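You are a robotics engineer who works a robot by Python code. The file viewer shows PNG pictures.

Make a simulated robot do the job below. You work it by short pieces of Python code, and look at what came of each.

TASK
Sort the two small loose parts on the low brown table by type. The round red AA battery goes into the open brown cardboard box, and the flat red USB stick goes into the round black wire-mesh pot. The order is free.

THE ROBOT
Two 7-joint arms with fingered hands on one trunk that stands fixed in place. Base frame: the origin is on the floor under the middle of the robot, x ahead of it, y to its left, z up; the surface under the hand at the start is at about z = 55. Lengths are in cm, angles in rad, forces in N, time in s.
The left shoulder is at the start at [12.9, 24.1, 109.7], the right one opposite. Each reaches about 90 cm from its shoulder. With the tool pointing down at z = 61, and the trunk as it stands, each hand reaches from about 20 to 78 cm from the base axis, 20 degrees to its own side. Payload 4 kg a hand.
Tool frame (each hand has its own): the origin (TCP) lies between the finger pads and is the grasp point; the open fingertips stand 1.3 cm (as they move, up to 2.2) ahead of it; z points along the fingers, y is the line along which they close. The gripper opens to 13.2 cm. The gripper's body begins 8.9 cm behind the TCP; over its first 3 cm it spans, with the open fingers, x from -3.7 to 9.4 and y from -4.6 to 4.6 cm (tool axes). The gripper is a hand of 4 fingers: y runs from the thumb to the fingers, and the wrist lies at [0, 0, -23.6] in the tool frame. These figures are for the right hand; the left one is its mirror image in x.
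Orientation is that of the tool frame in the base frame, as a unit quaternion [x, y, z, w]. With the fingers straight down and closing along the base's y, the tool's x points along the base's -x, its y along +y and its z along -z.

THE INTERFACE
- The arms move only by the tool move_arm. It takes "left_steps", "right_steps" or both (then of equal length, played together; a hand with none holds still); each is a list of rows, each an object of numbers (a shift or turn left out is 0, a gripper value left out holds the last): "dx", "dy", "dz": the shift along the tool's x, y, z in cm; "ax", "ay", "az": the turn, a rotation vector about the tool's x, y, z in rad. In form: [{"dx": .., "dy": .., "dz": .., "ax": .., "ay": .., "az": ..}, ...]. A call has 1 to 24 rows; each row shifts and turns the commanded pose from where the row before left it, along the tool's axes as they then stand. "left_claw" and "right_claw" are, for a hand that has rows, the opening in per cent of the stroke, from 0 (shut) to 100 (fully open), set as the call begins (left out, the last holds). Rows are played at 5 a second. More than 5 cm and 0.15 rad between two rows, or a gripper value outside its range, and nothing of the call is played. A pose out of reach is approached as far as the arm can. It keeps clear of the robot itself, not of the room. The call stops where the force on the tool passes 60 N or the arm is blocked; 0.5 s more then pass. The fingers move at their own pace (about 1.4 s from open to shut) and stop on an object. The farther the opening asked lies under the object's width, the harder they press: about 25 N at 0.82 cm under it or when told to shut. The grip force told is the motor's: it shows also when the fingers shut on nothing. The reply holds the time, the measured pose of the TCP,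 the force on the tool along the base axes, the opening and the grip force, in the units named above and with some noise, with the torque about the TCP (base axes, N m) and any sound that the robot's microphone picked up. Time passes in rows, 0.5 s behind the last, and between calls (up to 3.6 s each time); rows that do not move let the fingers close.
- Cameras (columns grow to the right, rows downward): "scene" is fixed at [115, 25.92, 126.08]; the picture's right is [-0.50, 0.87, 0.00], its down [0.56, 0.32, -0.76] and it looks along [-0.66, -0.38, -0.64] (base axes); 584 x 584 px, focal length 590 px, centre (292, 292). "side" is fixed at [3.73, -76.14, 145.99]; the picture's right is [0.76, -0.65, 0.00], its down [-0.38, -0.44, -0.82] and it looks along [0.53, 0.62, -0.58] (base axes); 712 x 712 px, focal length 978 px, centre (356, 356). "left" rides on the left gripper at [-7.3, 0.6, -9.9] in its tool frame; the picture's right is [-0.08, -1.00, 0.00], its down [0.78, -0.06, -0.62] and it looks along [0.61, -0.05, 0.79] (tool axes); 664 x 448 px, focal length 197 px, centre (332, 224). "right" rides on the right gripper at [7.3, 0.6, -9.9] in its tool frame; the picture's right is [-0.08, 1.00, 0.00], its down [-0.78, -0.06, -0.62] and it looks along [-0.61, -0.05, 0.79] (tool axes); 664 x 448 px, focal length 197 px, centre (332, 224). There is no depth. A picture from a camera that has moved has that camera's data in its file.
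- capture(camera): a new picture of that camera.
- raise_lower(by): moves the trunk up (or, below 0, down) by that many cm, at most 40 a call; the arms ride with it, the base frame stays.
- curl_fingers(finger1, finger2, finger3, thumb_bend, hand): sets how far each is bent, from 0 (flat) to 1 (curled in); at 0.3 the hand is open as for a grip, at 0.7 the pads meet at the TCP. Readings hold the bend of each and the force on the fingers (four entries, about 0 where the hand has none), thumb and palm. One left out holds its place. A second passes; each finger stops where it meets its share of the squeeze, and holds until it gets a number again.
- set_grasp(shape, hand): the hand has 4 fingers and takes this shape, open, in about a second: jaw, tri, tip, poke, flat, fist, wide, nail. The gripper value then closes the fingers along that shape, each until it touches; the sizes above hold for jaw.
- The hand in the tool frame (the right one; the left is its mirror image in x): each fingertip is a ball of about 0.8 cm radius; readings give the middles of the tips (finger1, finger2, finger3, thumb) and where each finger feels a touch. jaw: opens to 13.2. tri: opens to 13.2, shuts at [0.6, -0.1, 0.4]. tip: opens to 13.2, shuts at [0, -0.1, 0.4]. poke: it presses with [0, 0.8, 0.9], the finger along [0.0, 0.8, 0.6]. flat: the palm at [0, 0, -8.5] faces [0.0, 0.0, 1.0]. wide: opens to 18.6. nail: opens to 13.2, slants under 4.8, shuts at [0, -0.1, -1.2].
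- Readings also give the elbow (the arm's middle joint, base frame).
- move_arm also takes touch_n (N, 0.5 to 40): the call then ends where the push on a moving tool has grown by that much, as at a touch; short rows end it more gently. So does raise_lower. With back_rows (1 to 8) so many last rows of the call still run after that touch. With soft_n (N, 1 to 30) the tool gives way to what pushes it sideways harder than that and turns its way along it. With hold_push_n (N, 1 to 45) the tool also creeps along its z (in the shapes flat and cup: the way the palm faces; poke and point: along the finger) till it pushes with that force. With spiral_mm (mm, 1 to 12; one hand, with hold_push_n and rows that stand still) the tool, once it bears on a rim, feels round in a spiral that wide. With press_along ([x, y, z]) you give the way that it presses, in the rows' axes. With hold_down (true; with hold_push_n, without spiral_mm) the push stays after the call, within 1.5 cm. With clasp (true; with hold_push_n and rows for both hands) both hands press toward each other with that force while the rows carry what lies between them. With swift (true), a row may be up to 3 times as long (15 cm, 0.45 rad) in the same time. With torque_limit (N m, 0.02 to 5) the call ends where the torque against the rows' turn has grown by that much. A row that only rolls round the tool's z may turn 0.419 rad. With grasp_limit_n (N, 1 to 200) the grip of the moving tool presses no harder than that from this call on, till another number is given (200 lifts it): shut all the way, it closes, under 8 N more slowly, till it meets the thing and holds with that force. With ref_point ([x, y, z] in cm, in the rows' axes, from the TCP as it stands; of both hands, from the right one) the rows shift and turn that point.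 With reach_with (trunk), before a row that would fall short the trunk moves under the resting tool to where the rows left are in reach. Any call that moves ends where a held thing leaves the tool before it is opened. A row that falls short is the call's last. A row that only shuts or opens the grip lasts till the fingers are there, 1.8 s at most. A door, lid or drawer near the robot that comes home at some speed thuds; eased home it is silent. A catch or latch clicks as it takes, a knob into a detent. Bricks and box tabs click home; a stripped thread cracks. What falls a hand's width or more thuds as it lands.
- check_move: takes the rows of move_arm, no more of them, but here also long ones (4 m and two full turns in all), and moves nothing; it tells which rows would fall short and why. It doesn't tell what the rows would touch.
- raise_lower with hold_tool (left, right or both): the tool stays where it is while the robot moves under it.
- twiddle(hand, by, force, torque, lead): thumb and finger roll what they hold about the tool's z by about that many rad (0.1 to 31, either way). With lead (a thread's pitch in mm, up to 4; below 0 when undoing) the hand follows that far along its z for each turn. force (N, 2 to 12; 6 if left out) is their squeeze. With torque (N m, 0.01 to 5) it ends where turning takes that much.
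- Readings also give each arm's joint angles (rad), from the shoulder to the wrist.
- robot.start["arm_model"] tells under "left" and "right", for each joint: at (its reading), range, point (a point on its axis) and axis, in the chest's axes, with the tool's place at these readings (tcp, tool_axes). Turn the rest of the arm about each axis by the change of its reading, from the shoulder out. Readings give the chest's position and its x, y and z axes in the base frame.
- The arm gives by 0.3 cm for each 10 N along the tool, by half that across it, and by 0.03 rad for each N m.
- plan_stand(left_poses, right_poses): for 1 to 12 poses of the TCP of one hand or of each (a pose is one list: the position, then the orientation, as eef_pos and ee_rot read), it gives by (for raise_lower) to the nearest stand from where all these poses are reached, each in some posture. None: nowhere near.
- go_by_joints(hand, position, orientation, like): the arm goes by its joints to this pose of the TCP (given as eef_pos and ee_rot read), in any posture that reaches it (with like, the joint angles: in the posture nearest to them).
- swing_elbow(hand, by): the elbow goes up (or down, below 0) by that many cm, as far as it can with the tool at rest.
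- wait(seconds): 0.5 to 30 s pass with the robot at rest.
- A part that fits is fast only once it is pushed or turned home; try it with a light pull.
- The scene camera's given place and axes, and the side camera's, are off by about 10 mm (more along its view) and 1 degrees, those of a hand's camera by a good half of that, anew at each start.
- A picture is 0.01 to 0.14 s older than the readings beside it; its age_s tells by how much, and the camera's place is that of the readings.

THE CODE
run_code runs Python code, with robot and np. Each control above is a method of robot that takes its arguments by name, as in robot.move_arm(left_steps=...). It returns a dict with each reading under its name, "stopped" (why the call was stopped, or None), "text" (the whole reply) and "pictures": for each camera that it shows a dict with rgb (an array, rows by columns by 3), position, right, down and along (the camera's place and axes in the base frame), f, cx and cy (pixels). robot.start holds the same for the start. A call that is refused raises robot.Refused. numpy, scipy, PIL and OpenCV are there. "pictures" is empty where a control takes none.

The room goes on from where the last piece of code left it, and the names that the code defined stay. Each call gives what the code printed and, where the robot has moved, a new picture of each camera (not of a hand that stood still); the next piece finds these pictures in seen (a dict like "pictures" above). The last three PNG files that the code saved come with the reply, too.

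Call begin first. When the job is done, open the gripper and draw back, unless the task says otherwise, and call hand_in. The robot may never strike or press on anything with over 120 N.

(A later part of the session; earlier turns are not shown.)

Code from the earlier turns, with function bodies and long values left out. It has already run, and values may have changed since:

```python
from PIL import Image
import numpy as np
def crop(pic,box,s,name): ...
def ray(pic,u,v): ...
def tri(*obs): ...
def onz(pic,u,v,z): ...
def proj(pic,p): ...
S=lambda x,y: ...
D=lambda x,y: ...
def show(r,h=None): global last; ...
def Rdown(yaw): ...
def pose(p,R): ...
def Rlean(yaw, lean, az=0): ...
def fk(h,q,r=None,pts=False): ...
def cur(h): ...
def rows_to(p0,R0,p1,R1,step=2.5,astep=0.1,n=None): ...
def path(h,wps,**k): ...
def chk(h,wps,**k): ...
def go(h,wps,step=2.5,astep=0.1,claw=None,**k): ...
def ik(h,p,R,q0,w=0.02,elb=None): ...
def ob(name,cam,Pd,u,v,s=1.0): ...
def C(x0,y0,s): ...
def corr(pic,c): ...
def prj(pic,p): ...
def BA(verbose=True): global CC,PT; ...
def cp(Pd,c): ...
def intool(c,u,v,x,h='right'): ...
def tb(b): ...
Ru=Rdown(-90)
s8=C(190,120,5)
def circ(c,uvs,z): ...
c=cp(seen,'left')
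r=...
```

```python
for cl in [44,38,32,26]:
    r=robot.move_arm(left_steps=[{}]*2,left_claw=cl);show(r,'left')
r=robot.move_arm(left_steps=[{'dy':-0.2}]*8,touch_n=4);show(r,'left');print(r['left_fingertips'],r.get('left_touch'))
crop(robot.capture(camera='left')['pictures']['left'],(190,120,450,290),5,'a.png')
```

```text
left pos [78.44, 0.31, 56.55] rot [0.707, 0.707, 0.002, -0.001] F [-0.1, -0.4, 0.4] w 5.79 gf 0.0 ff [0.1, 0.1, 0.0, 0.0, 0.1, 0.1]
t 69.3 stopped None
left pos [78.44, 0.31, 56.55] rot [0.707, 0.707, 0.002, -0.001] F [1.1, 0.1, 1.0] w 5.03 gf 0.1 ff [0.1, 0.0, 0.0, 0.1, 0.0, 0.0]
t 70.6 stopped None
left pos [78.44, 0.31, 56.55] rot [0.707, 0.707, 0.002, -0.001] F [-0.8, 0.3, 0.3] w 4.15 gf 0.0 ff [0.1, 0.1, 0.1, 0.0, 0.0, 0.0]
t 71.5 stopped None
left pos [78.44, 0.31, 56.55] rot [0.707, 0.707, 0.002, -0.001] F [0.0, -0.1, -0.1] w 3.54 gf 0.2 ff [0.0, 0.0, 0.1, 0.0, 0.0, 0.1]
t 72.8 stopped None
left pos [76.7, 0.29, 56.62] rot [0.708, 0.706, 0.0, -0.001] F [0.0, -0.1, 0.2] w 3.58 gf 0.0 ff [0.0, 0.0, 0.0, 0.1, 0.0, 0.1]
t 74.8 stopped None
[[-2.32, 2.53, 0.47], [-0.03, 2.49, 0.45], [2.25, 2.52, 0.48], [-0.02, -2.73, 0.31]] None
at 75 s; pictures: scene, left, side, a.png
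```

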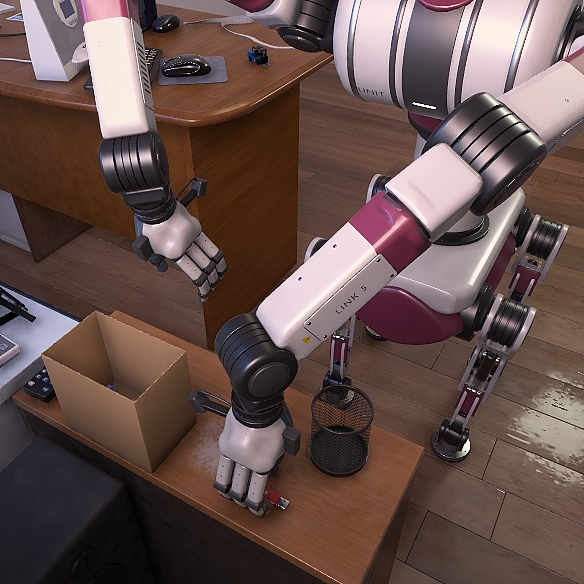

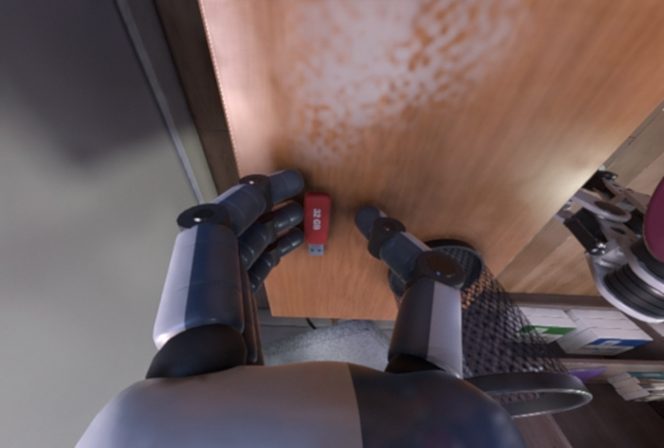

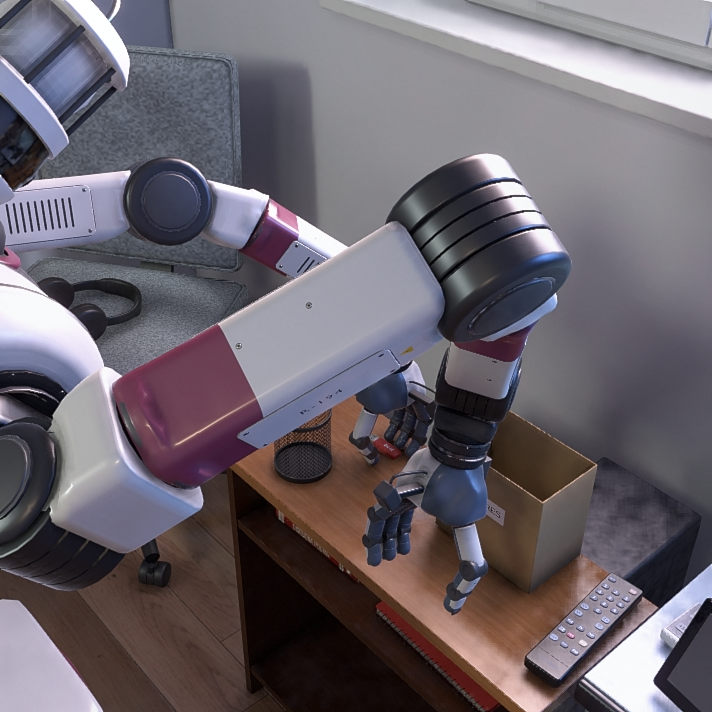

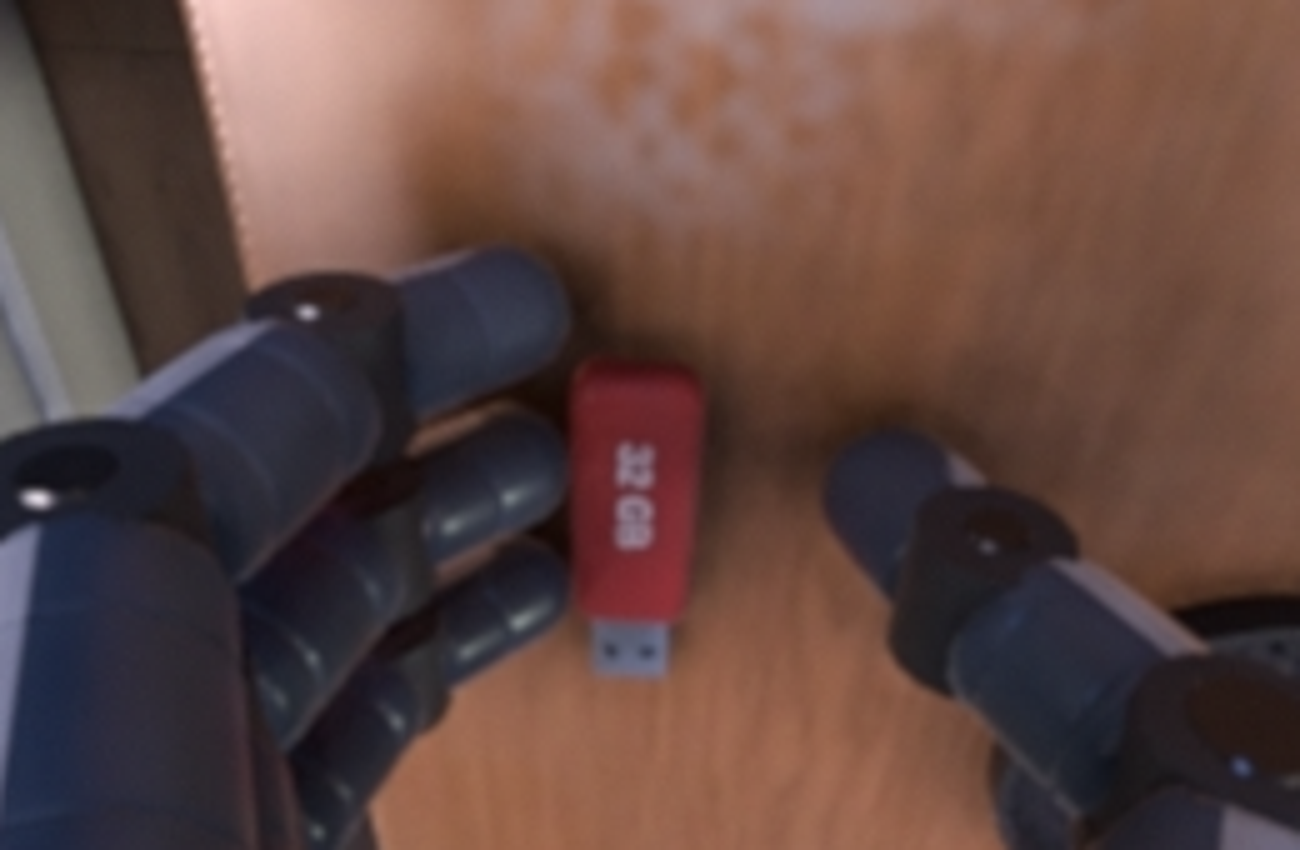

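```python
c=cp(seen,'left')
e1=onz(c,*s8(640,360),55.3);e2=onz(c,*s8(631,619),55.8);e3=onz(c,*s8(630,675),55.6);print(e1,e2,e3,onz(c,*s8(571,395),55.6),onz(c,*s8(706,395),55.5))
r=go('left',[([77.3,0.3,56.9],Ru),([77.5,0.2,60],Ru)],step=0.7)
r=robot.set_grasp(shape='nail',hand='left');show(r,'left')
r=robot.move_arm(left_steps=[{}]*5,left_claw=22);show(r,'left');print(r['left_fingertips'])
for az,yaw in [(-90,-90),(-60,-60),(-45,-45),(-30,-30)]:
  for L in [60,75]:
    Rr=Rlean(yaw,L,az)
    print(az,L,Rr.apply([1,0,0]).round(2))
    chk('left',[([77,0.3,71],Ru),([70,7,72],Rr),([66.5,6.7,65.5],Rr)],step=3,astep=0.14)
crop(robot.capture(camera='left')['pictures']['left'],(190,120,450,290),5,'a.png')
```

```text
[77.38 -1.14 55.3 ] [77.37  3.1  55.8 ] [77.37  4.57 55.6 ] [78.26 -0.72 55.6 ] [76.48 -0.79 55.5 ]
left pos [77.53, 0.28, 59.88] rot [0.708, 0.706, -0.001, -0.001] F [0.7, -0.3, 0.6] w 3.58 gf 0.0 ff [0.0, 0.0, 0.0, 0.0, 0.0, 0.0]
t 76.4 stopped None
["left joints allow a turn about the tool's z of: [3.665, -0.349]"]
q [2.344, -0.248, 0.433, 0.764, -0.49, -0.981, 0.583] elbow [53.61, 14.8, 99.16] chest [19.18, 0.05, 99.5]
left pos [77.52, 0.25, 59.88] rot [0.708, 0.706, 0.0, -0.001] F [0.8, 0.1, -0.4] w 13.23 gf 0.1 ff [0.0, 0.0, 0.0, 0.0, 0.0, 0.1]
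t 77.3 stopped None
left pos [77.52, 0.26, 59.88] rot [0.708, 0.706, 0.0, -0.001] F [-0.1, 0.8, -0.6] w 2.91 gf 0.0 ff [0.0, 0.1, 0.0, 0.0, 0.0, 0.0]
t 80.2 stopped None
[[-2.25, 10.29, -1.28], [0.06, 2.18, -1.12], [2.33, 10.13, -1.1], [0.0, -2.3, -1.25]]
-90 60 [-0.    0.5  -0.87]
every row is in reach
left fingertips at the last pose, as now bent (base frame): [[76.8, 6.6, 68.1], [68.7, 7.7, 66.0], [76.6, 8.8, 64.0], [64.1, 7.7, 66.0]]
-90 75 [-0.    0.26 -0.97]
every row is in reach
left fingertips at the last pose, as now bent (base frame): [[76.8, 7.3, 68.0], [68.7, 7.7, 65.7], [76.6, 8.4, 63.5], [64.1, 7.8, 65.7]]
-60 60 [-0.25  0.43 -0.87]
every row is in reach
left fingertips at the last pose, as now bent (base frame): [[75.5, 11.8, 68.1], [67.9, 8.6, 66.0], [74.2, 13.6, 64.0], [63.9, 6.4, 66.1]]
-60 75 [-0.13  0.22 -0.97]
every row is in reach
left fingertips at the last pose, as now bent (base frame): [[75.1, 12.4, 68.0], [67.9, 8.7, 65.7], [74.4, 13.2, 63.5], [63.8, 6.5, 65.8]]
-45 60 [-0.35  0.35 -0.87]
every row is in reach
left fingertips at the last pose, as now bent (base frame): [[73.8, 13.9, 68.1], [67.4, 8.9, 66.0], [72.1, 15.3, 64.0], [64.1, 5.7, 66.1]]
-45 75 [-0.18  0.18 -0.97]
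every row is in reach
left fingertips at the last pose, as now bent (base frame): [[73.3, 14.4, 68.0], [67.3, 9.0, 65.7], [72.4, 15.0, 63.5], [64.0, 5.8, 65.8]]
-30 60 [-0.43  0.25 -0.87]
every row is in reach
left fingertips at the last pose, as now bent (base frame): [[71.7, 15.6, 68.0], [66.8, 9.1, 66.0], [69.7, 16.5, 64.0], [64.4, 5.1, 66.0]]
-30 75 [-0.22  0.13 -0.97]
every row is in reach
left fingertips at the last pose, as now bent (base frame): [[71.2, 15.9, 67.9], [66.7, 9.1, 65.7], [70.1, 16.3, 63.5], [64.3, 5.2, 65.8]]
at 80 s; pictures: scene, left, side, a.png
```

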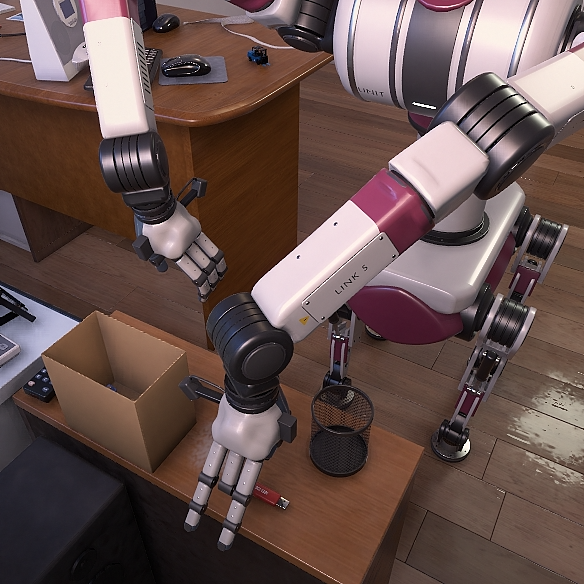

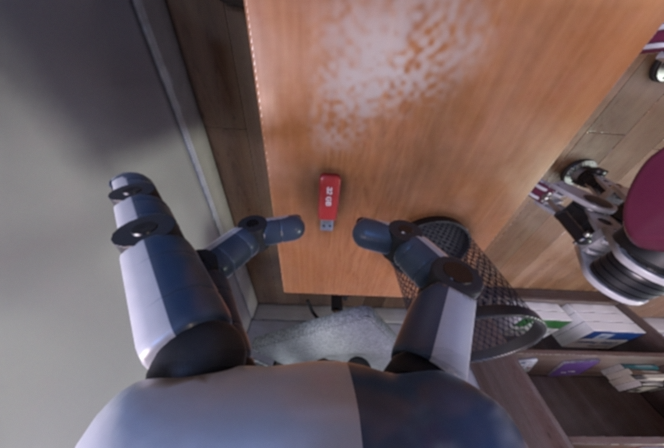

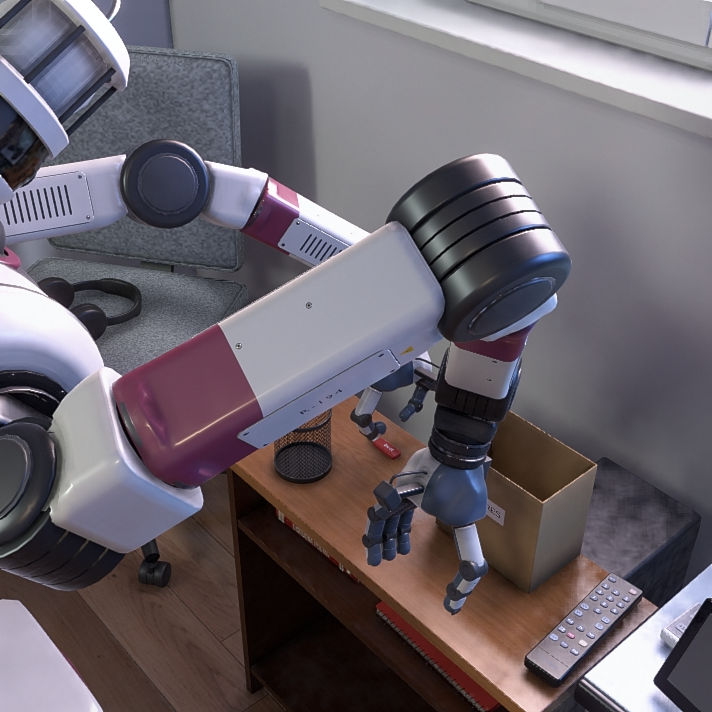

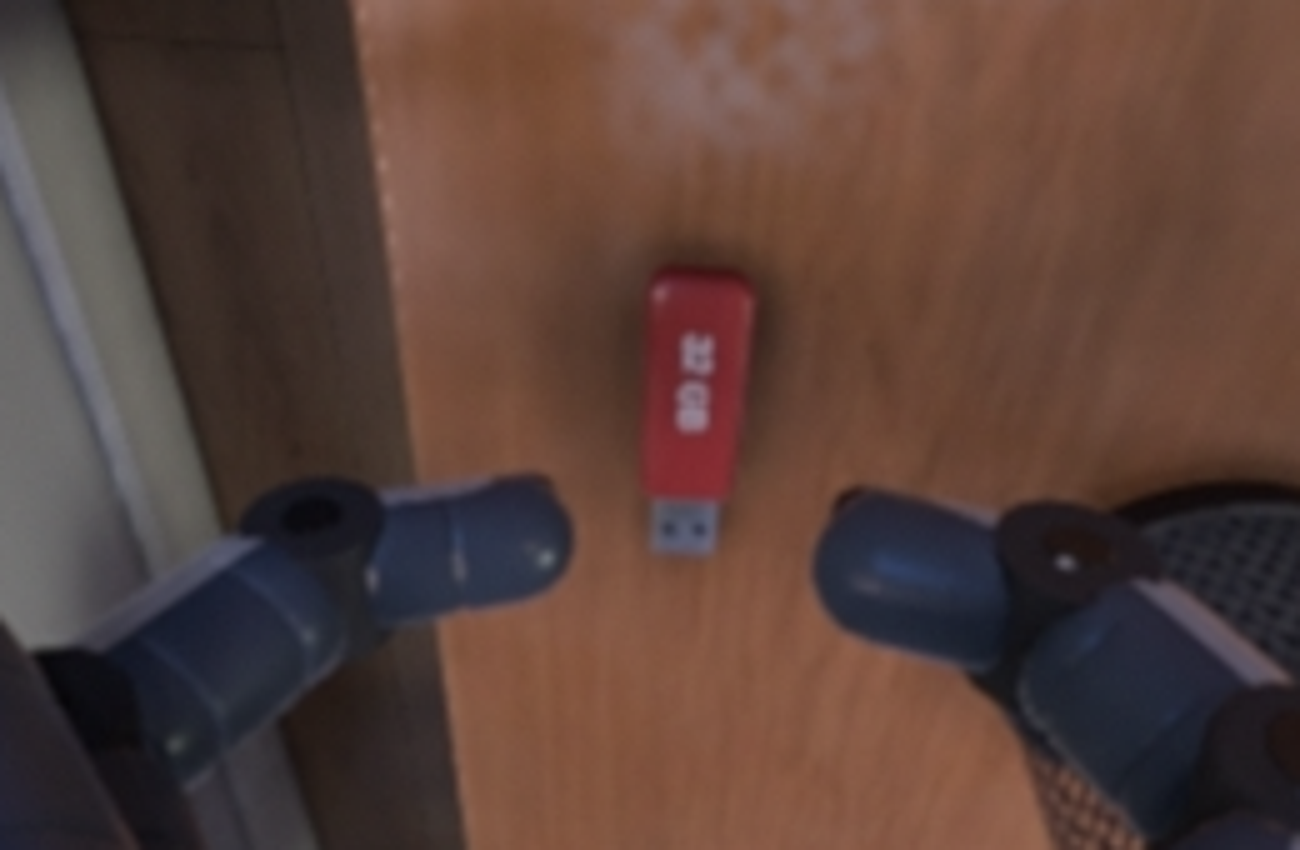

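```python
c=cp(seen,'left');print(onz(c,*s8(703,268),55.3),onz(c,*s8(685,498),55.8))
r=go('left',[([77.37,0.2,57],Ru)],step=0.6)
r=go('left',[([77.37,0.2,56.2],Ru)],step=0.3,touch_n=2.5)
crop(robot.capture(camera='left')['pictures']['left'],(190,120,450,290),5,'a.png')
p,R=cur('left')
if not r['stopped'] and abs(p[0]-77.37)<0.25:
    r=go('left',[([77.37,0.2,54.3],Ru)],step=0.15,touch_n=2.5)
    crop(robot.capture(camera='left')['pictures']['left'],(190,120,450,290),5,'b.png')
print(r['left_fingertips'],r.get('left_touch'))
```

```text
[77.41 -0.97 55.3 ] [77.46  3.26 55.8 ]
left pos [77.51, 0.28, 57.12] rot [0.708, 0.707, -0.003, 0.003] F [-0.4, -0.8, 1.3] w 2.91 gf 0.1 ff [0.0, 0.0, 0.0, 0.0, 0.1, 0.1]
t 81.6 stopped None
["left joints allow a turn about the tool's z of: [3.665, -0.175]"]
q [2.274, -0.258, 0.415, 0.714, -0.496, -0.955, 0.572] elbow [53.62, 14.42, 96.44] chest [19.18, 0.05, 99.5]
left pos [77.32, 0.21, 56.13] rot [0.705, 0.71, 0.003, 0.0] F [0.0, 0.4, 0.0] w 2.91 gf 0.0 ff [0.0, 0.0, 0.0, 0.1, 0.0, 0.0]
t 82.9 stopped None
["left joints allow a turn about the tool's z of: [3.665, 0.0]"]
q [2.248, -0.271, 0.4, 0.686, -0.499, -0.956, 0.586] elbow [53.18, 13.83, 95.79] chest [19.17, 0.05, 99.51]
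left pos [77.29, 0.06, 54.72] rot [0.707, 0.707, 0.002, 0.0] F [-0.8, 0.1, 0.5] w 2.91 gf 0.0 ff [0.0, 0.6, 0.0, 0.0, 0.4, 0.0]
t 85.9 stopped stopped in row 12 (left hand): the force on the tool changed by as much as was asked; the commanded pose now lies on the row's line, as far along as the tool got
["left joints allow a turn about the tool's z of: [3.665, -0.175]", "stopped in row 12 (left hand): the force on the tool changed by as much as was asked; the commanded pose now lies on the row's line, as far along as the tool got"]
q [2.189, -0.26, 0.452, 0.63, -0.578, -0.972, 0.588] elbow [53.25, 14.42, 94.46] chest [18.99, 0.05, 99.59]
[[-2.25, 10.29, -1.28], [0.06, 2.18, -1.12], [2.33, 10.13, -1.1], [0.0, -2.3, -1.25]] [None, [-0.25, 1.7, -0.33], None, [0.04, -2.5, -0.25]]
at 86 s; pictures: scene, left, side, a.png, b.png
```

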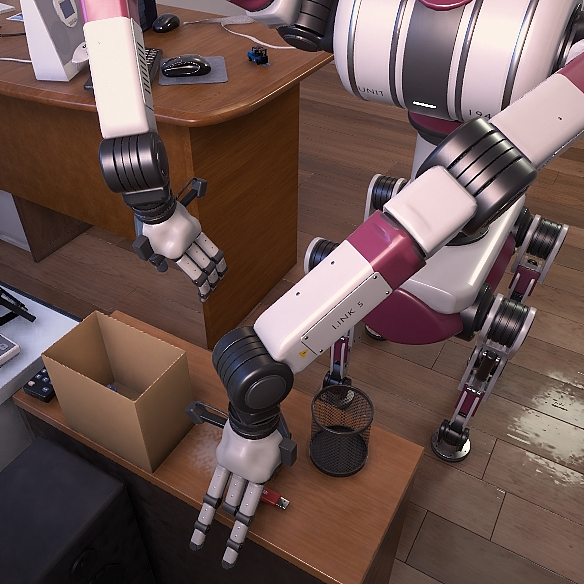

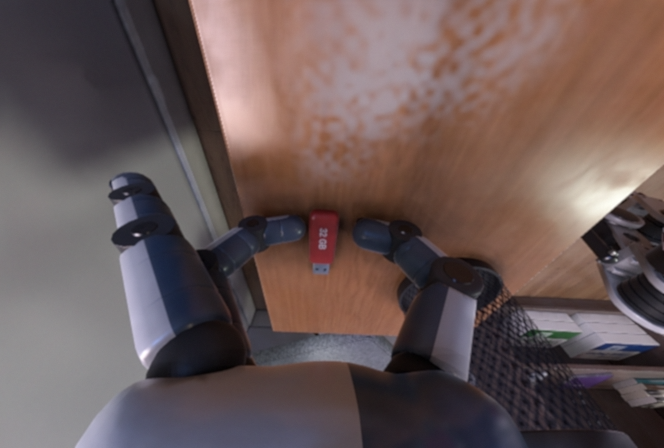

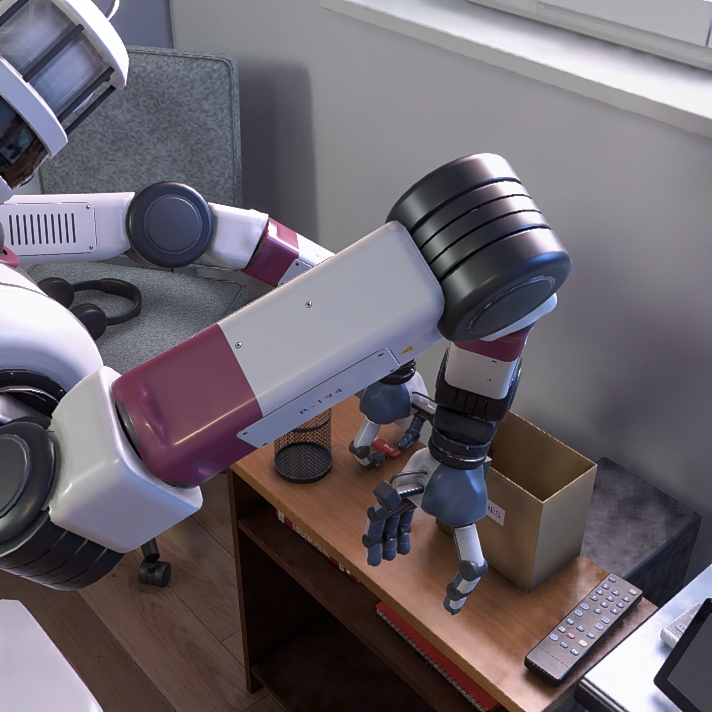

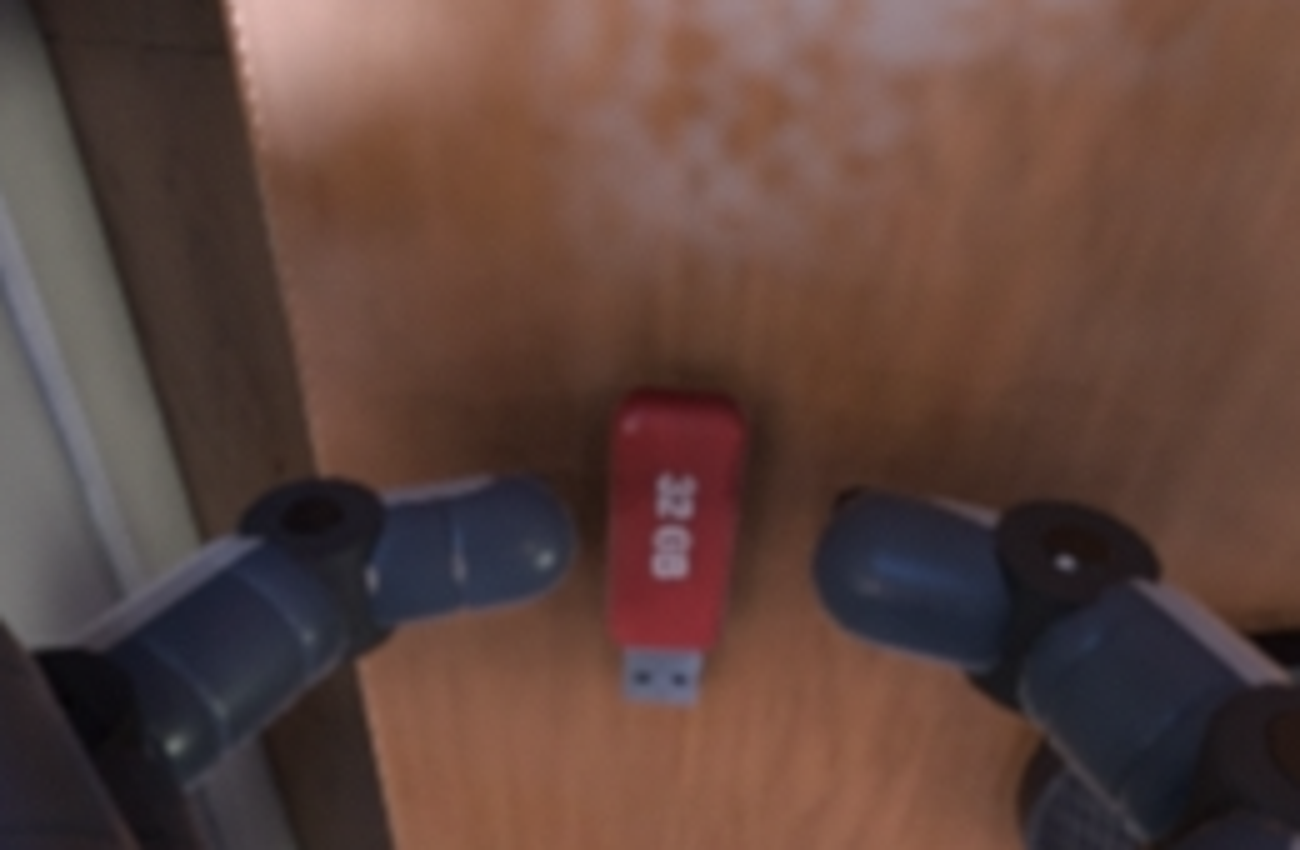

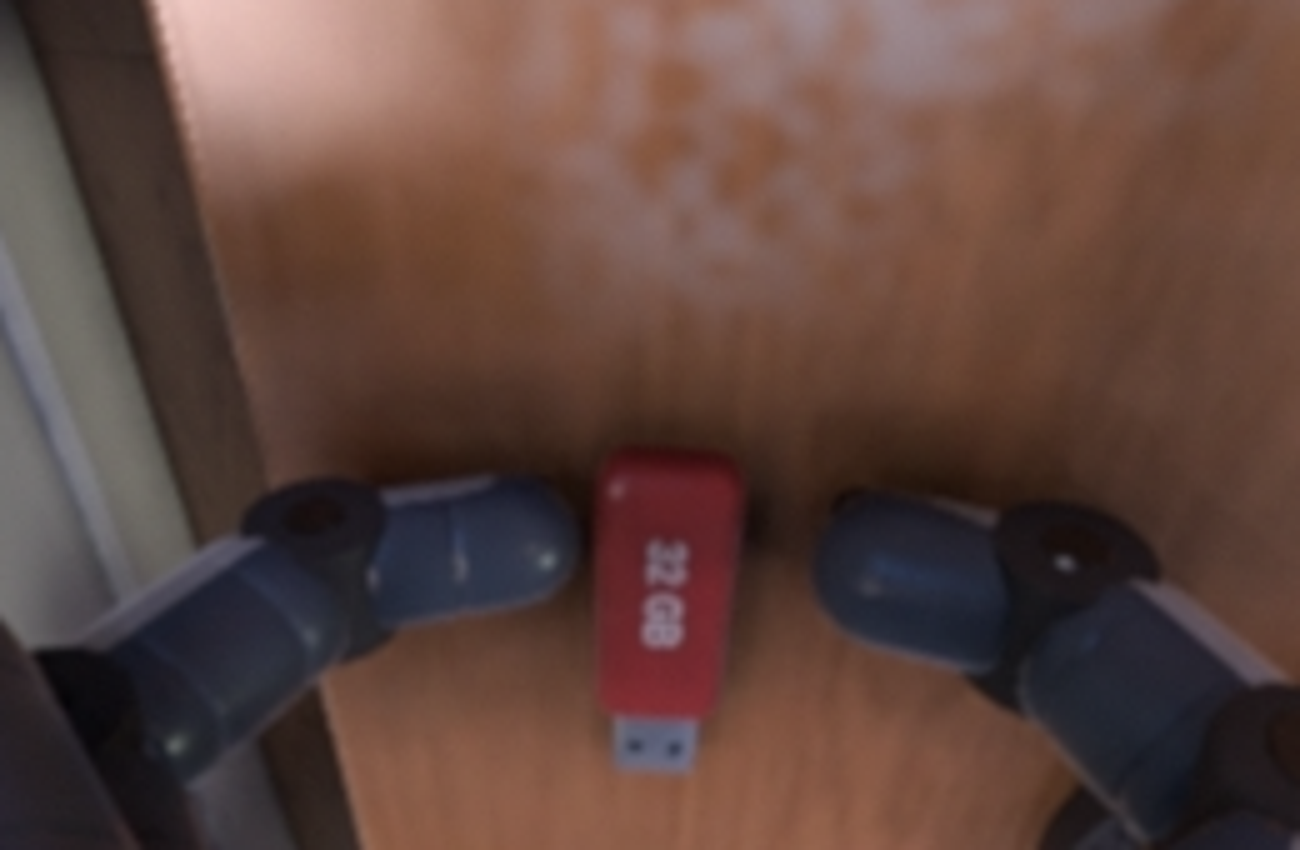

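```python
r=robot.move_arm(left_steps=[{'dy':0.22,'dx':0.15},{}]);show(r,'left')
r=robot.move_arm(left_steps=[{}]*10,left_claw=0,grasp_limit_n=5,hold_push_n=3);show(r,'left');print(r['left_fingertips'],r.get('left_touch'))
crop(robot.capture(camera='left')['pictures']['left'],(190,120,450,290),5,'a.png')
r=robot.move_arm(left_steps=[{'dz':-0.4}]*4);show(r,'left');print(r['left_fingertips'],r.get('left_touch'))
r=robot.wait(seconds=2);show(r,'left');print(r['left_fingertips'],r.get('left_touch'))
crop(robot.capture(camera='left')['pictures']['left'],(190,120,450,290),5,'b.png')
crop(robot.capture(camera='side')['pictures']['side'],(330,390,440,490),8,'c.png')
```

```text
left pos [77.59, 0.35, 54.8] rot [0.707, 0.707, 0.0, 0.0] F [-0.4, -0.9, -0.4] w 2.9 gf 0.0 ff [0.0, 0.1, 0.0, 0.0, 0.1, 0.1]
t 86.6 stopped None
left pos [77.49, 0.3, 54.63] rot [0.707, 0.707, 0.0, 0.0] F [0.1, 0.7, 2.4] w 1.41 gf 5.0 ff [0.0, 5.6, 0.0, 0.0, 6.0, 0.0]
t 90.0 stopped None
[[-2.3, 9.09, -0.32], [0.01, 1.31, -1.06], [2.18, 8.27, 0.17], [0.08, -1.82, -1.26]] [None, [-0.02, 0.79, -0.98], None, [-0.01, -1.37, -1.0]]
left pos [77.55, 0.35, 56.28] rot [0.707, 0.707, 0.0, 0.0] F [0.7, -0.5, 0.4] w 1.32 gf 5.0 ff [0.0, 4.1, 0.1, 0.0, 4.2, 0.0]
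t 91.3 stopped None
[[-2.3, 9.09, -0.32], [0.01, 1.31, -1.06], [2.18, 8.27, 0.17], [0.08, -1.82, -1.26]] [None, [-0.04, 0.72, -1.1], None, [-0.01, -1.02, -1.19]]
left pos [77.54, 0.34, 56.28] rot [0.707, 0.707, 0.0, 0.0] F [-0.3, 0.2, 0.2] w 1.32 gf 5.1 ff [0.1, 4.1, 0.1, 0.1, 4.2, 0.0]
t 93.3 stopped None
[[-2.3, 9.09, -0.32], [0.01, 1.31, -1.06], [2.18, 8.27, 0.17], [0.08, -1.82, -1.26]] [None, [0.07, 0.76, -1.1], None, [-0.02, -1.1, -1.2]]
at 93 s; pictures: scene, left, side, a.png, b.png, c.png
```

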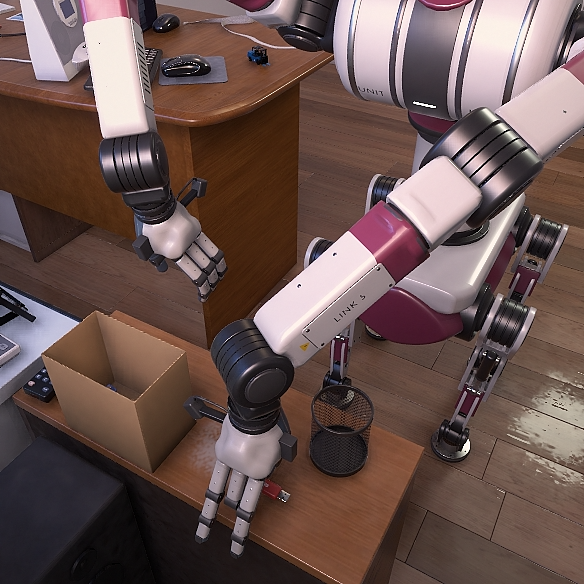

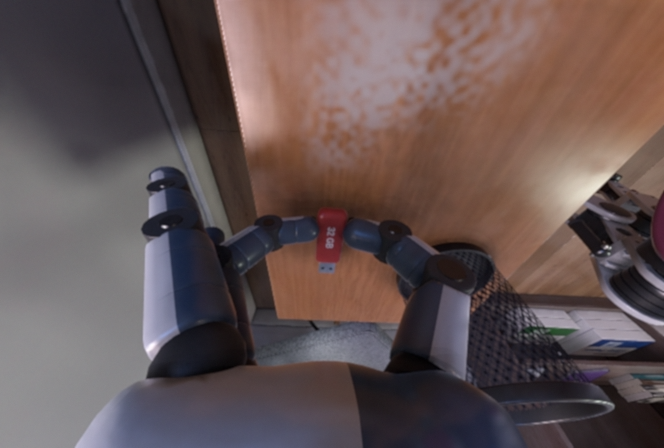

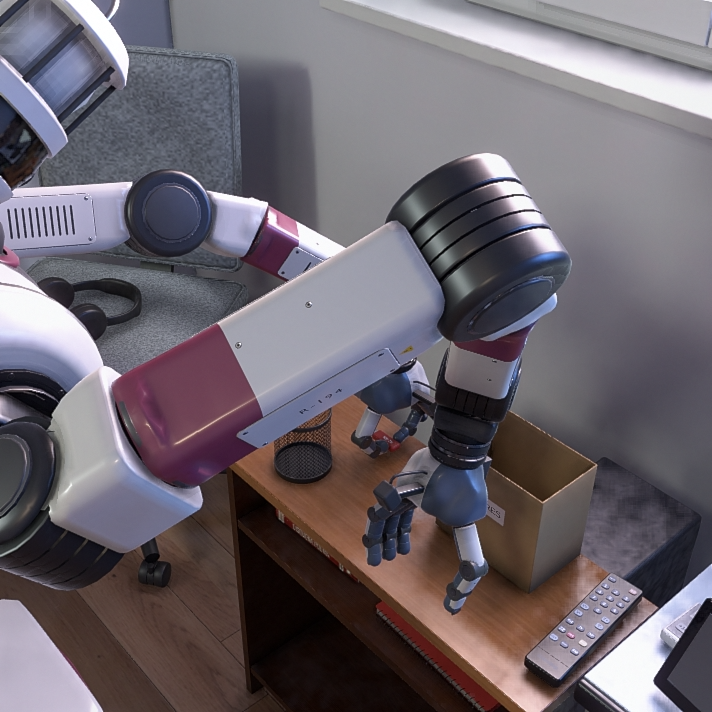

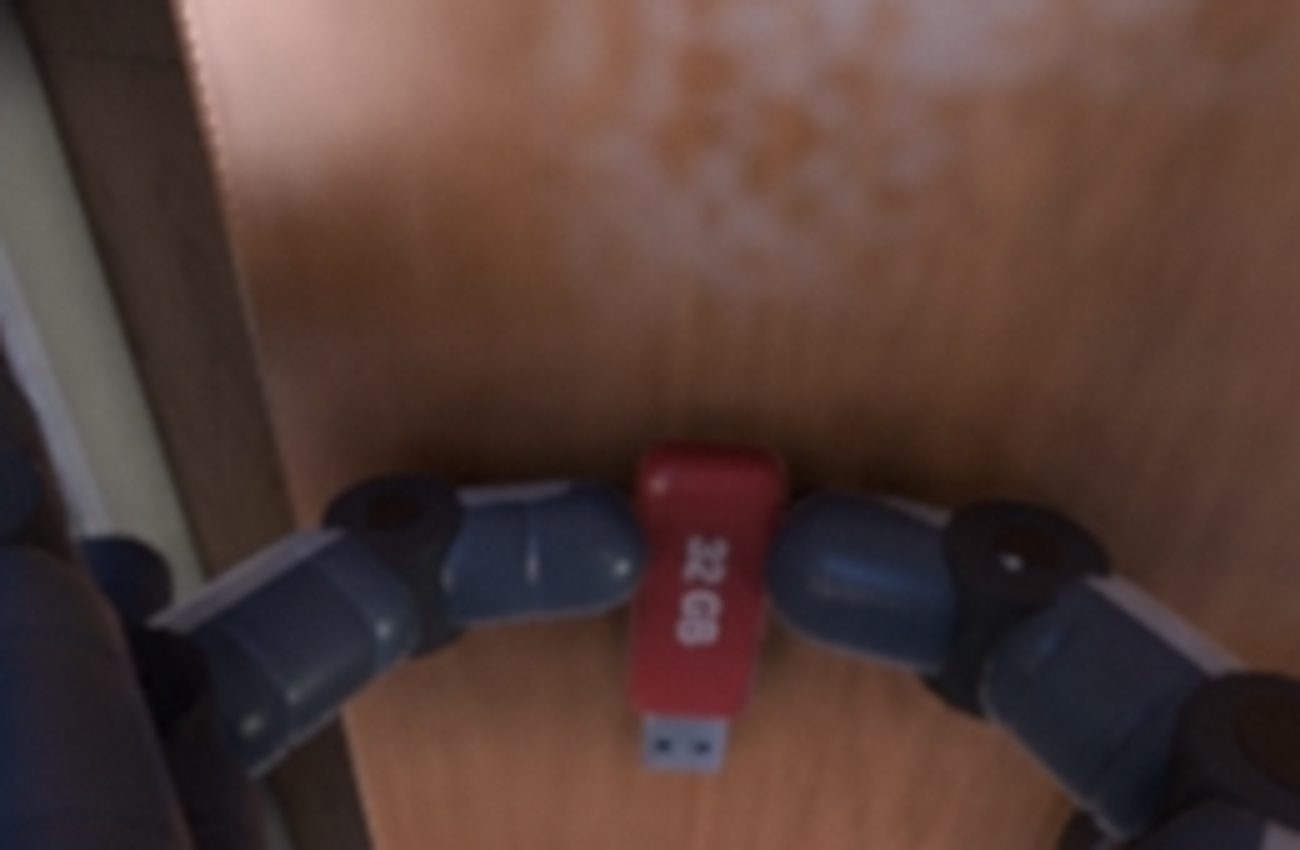

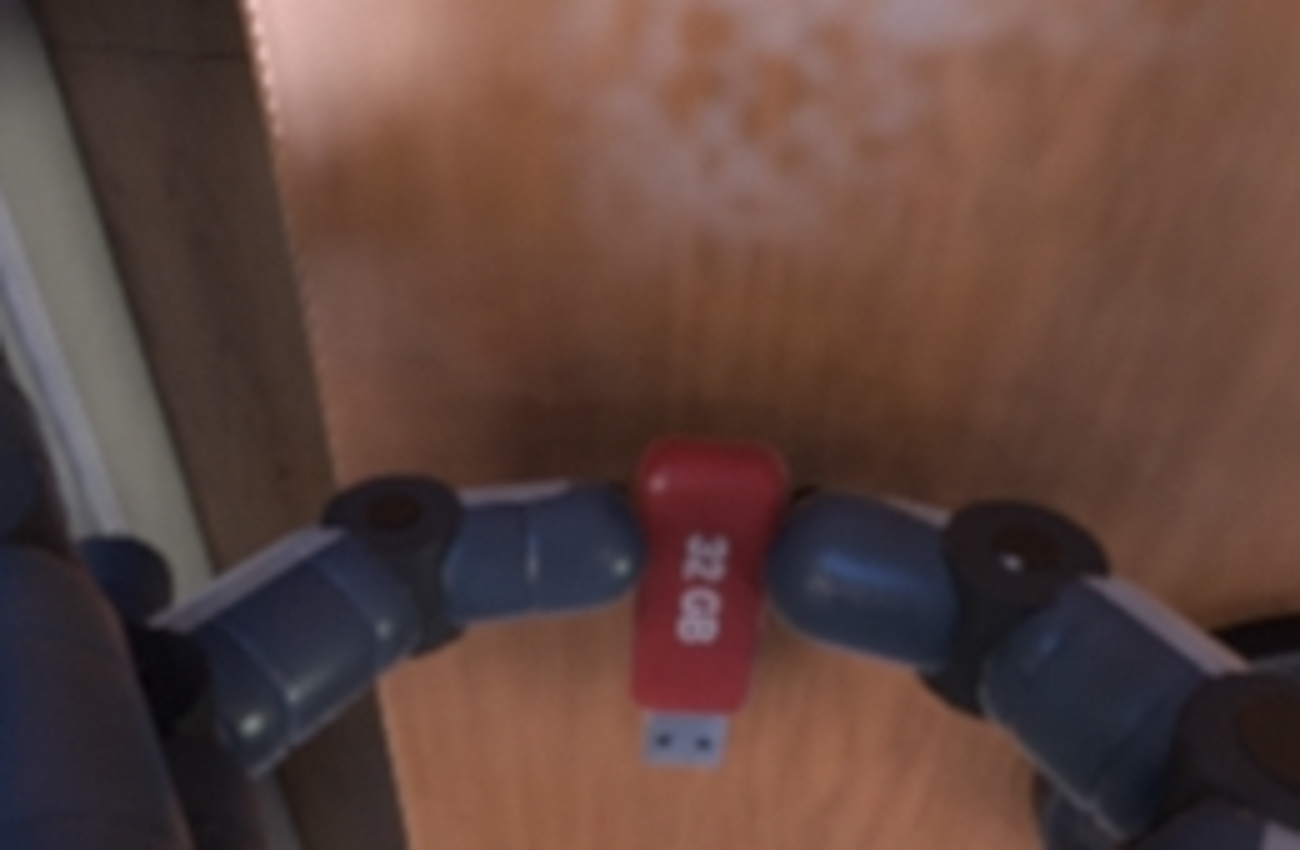

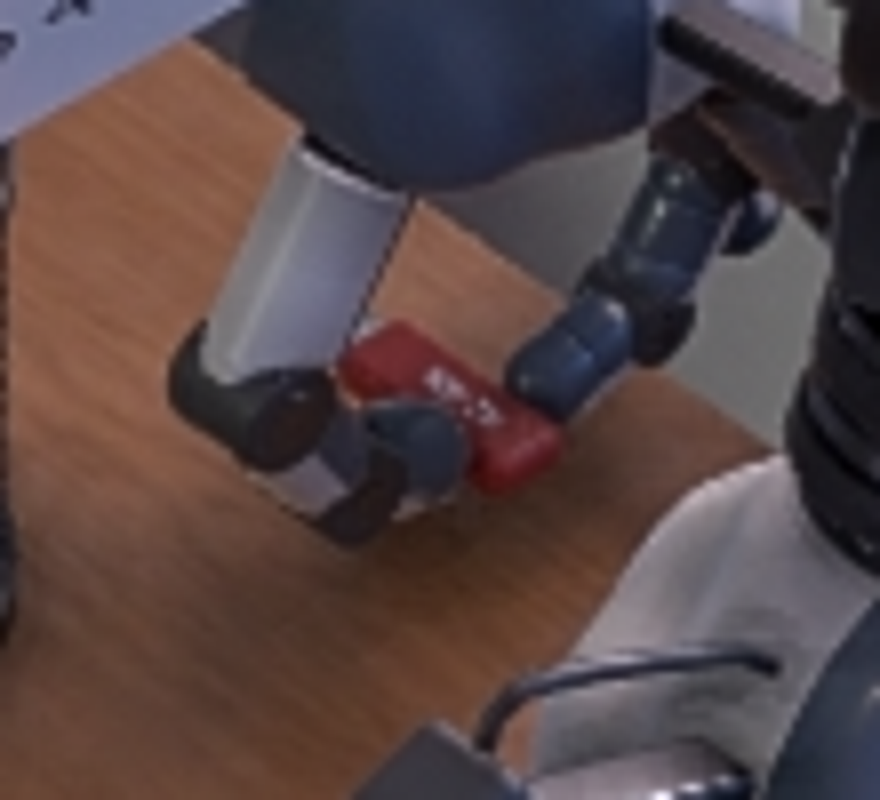

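```python
Rr=Rlean(-90,75,-90)
soff=np.array([1.5,-0.15,-0.85])   # middle of the stick in the tool frame
def tp(z): 
    o=Rr.apply(soff);return np.array([66.55-o[0],6.7-o[1],z])
print(tp(65.9),tp(65.9)+Rr.apply([4.3,-.15,-.85]))
r=go('left',[([77.5,0.3,63],Ru),([77,1,70.5],Rlean(-90,10,-90))],step=1.0,astep=0.05)
print(r.get('left_touch'))
if not r['stopped']:
    r=go('left',[([71,5,71],Rlean(-90,45,-90)),(tp(70.5),Rr)],step=1.0,astep=0.05)
    print(r.get('left_touch'))
```

```text
[66.7         5.49073448 65.9       ] [66.55        7.42469333 61.96651514]
left pos [76.93, 0.93, 70.38] rot [0.705, 0.704, -0.063, 0.061] F [0.0, 0.5, 0.1] w 1.32 gf 5.0 ff [0.0, 4.1, 0.0, 0.1, 4.1, 0.0]
t 96.6 stopped None
["left joints allow a turn about the tool's z of: [3.84, -2.269]"]
q [2.599, -0.051, 0.588, 1.077, -0.452, -0.923, 0.543] elbow [53.33, 20.7, 108.24] chest [18.98, 0.07, 99.59]
[None, [0.07, 0.61, -1.06], None, [0.0, -1.1, -1.24]]
left pos [66.88, 5.48, 70.39] rot [0.561, 0.561, -0.429, 0.432] F [1.4, 0.4, 0.9] w 1.32 gf 5.1 ff [0.0, 4.0, 0.1, 0.1, 4.0, 0.0]
t 101.7 stopped None
["left joints allow a turn about the tool's z of: [3.142, -4.189]"]
q [1.967, 0.812, 1.312, 1.564, -0.087, -0.723, -0.387] elbow [45.04, 47.24, 90.92] chest [18.98, 0.05, 99.62]
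[None, [0.02, 0.68, -1.11], None, [0.05, -1.11, -1.2]]
at 102 s; pictures: scene, left, side
```

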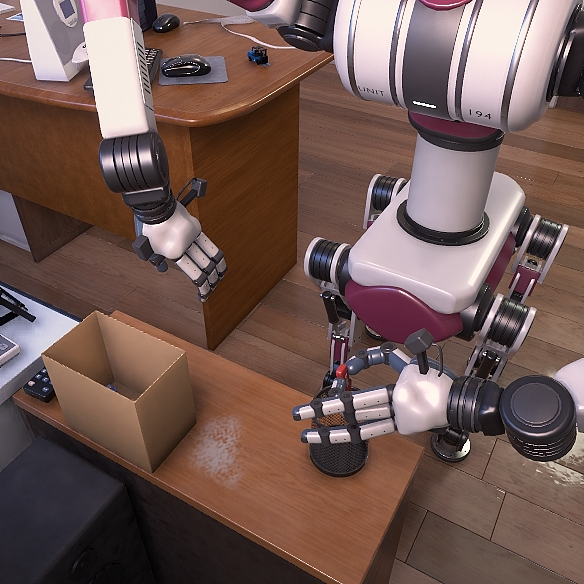

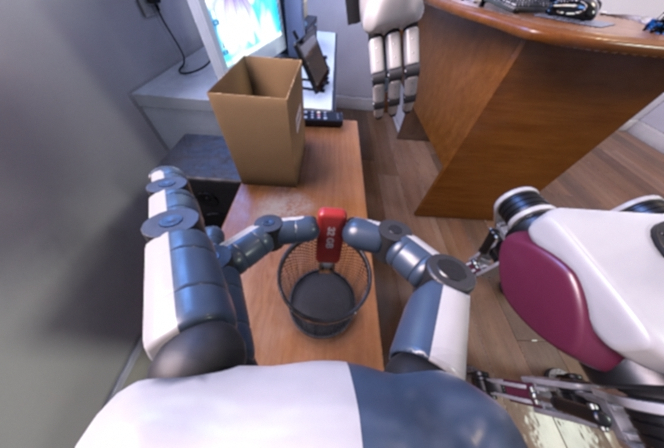

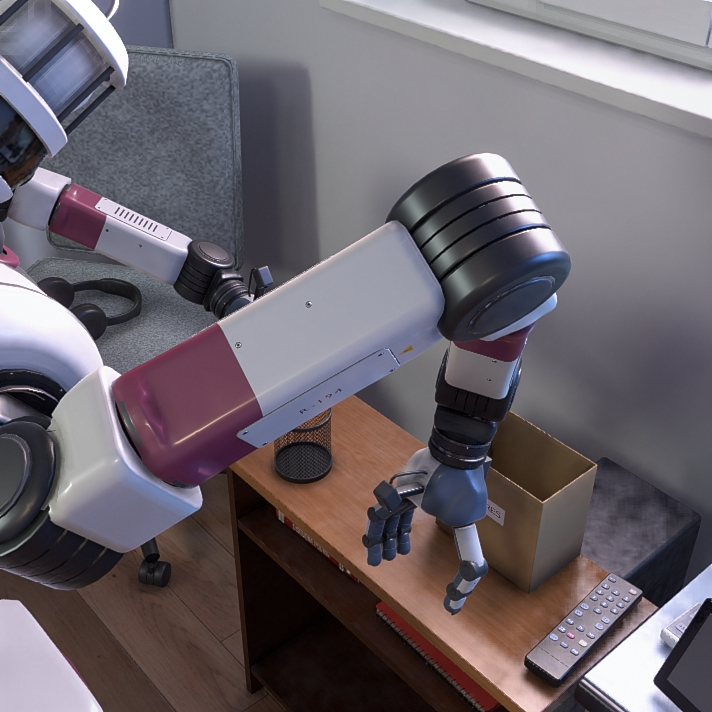

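```python
P9=dict(seen);c=cp(P9,'left')
crop(P9['left'],(200,180,480,360),5,'a.png')
im=Image.open('a.png');from PIL import ImageDraw;d=ImageDraw.Draw(im)
for a in np.linspace(0,2*np.pi,24):
    u,v=prj(c,[66.55+3.98*np.cos(a),6.7+3.98*np.sin(a),64.3]);d.ellipse([(u-200)*5-3,(v-180)*5-3,(u-200)*5+3,(v-180)*5+3],fill='lime')
im.save('a.png')
r=go('left',[(tp(67.3),Rr)],step=0.4,touch_n=2.5);print(r.get('left_touch'))
crop(robot.capture(camera='left')['pictures']['left'],(200,180,480,360),5,'b.png')
crop(robot.capture(camera='scene')['pictures']['scene'],(280,340,460,490),6,'c.png')
```

```text
left pos [66.68, 5.41, 67.32] rot [0.561, 0.56, -0.43, 0.433] F [0.2, 0.1, 0.0] w 1.32 gf 5.1 ff [0.0, 3.9, 0.0, 0.1, 4.0, 0.0]
t 103.8 stopped None
["left joints allow a turn about the tool's z of: [3.142, -4.189]"]
q [1.902, 0.782, 1.319, 1.501, -0.075, -0.742, -0.45] elbow [45.28, 46.15, 89.12] chest [18.97, 0.05, 99.62]
[None, [0.0, 0.68, -1.06], None, [-0.03, -1.05, -1.28]]
at 104 s; pictures: scene, left, side, a.png, b.png, c.png
```

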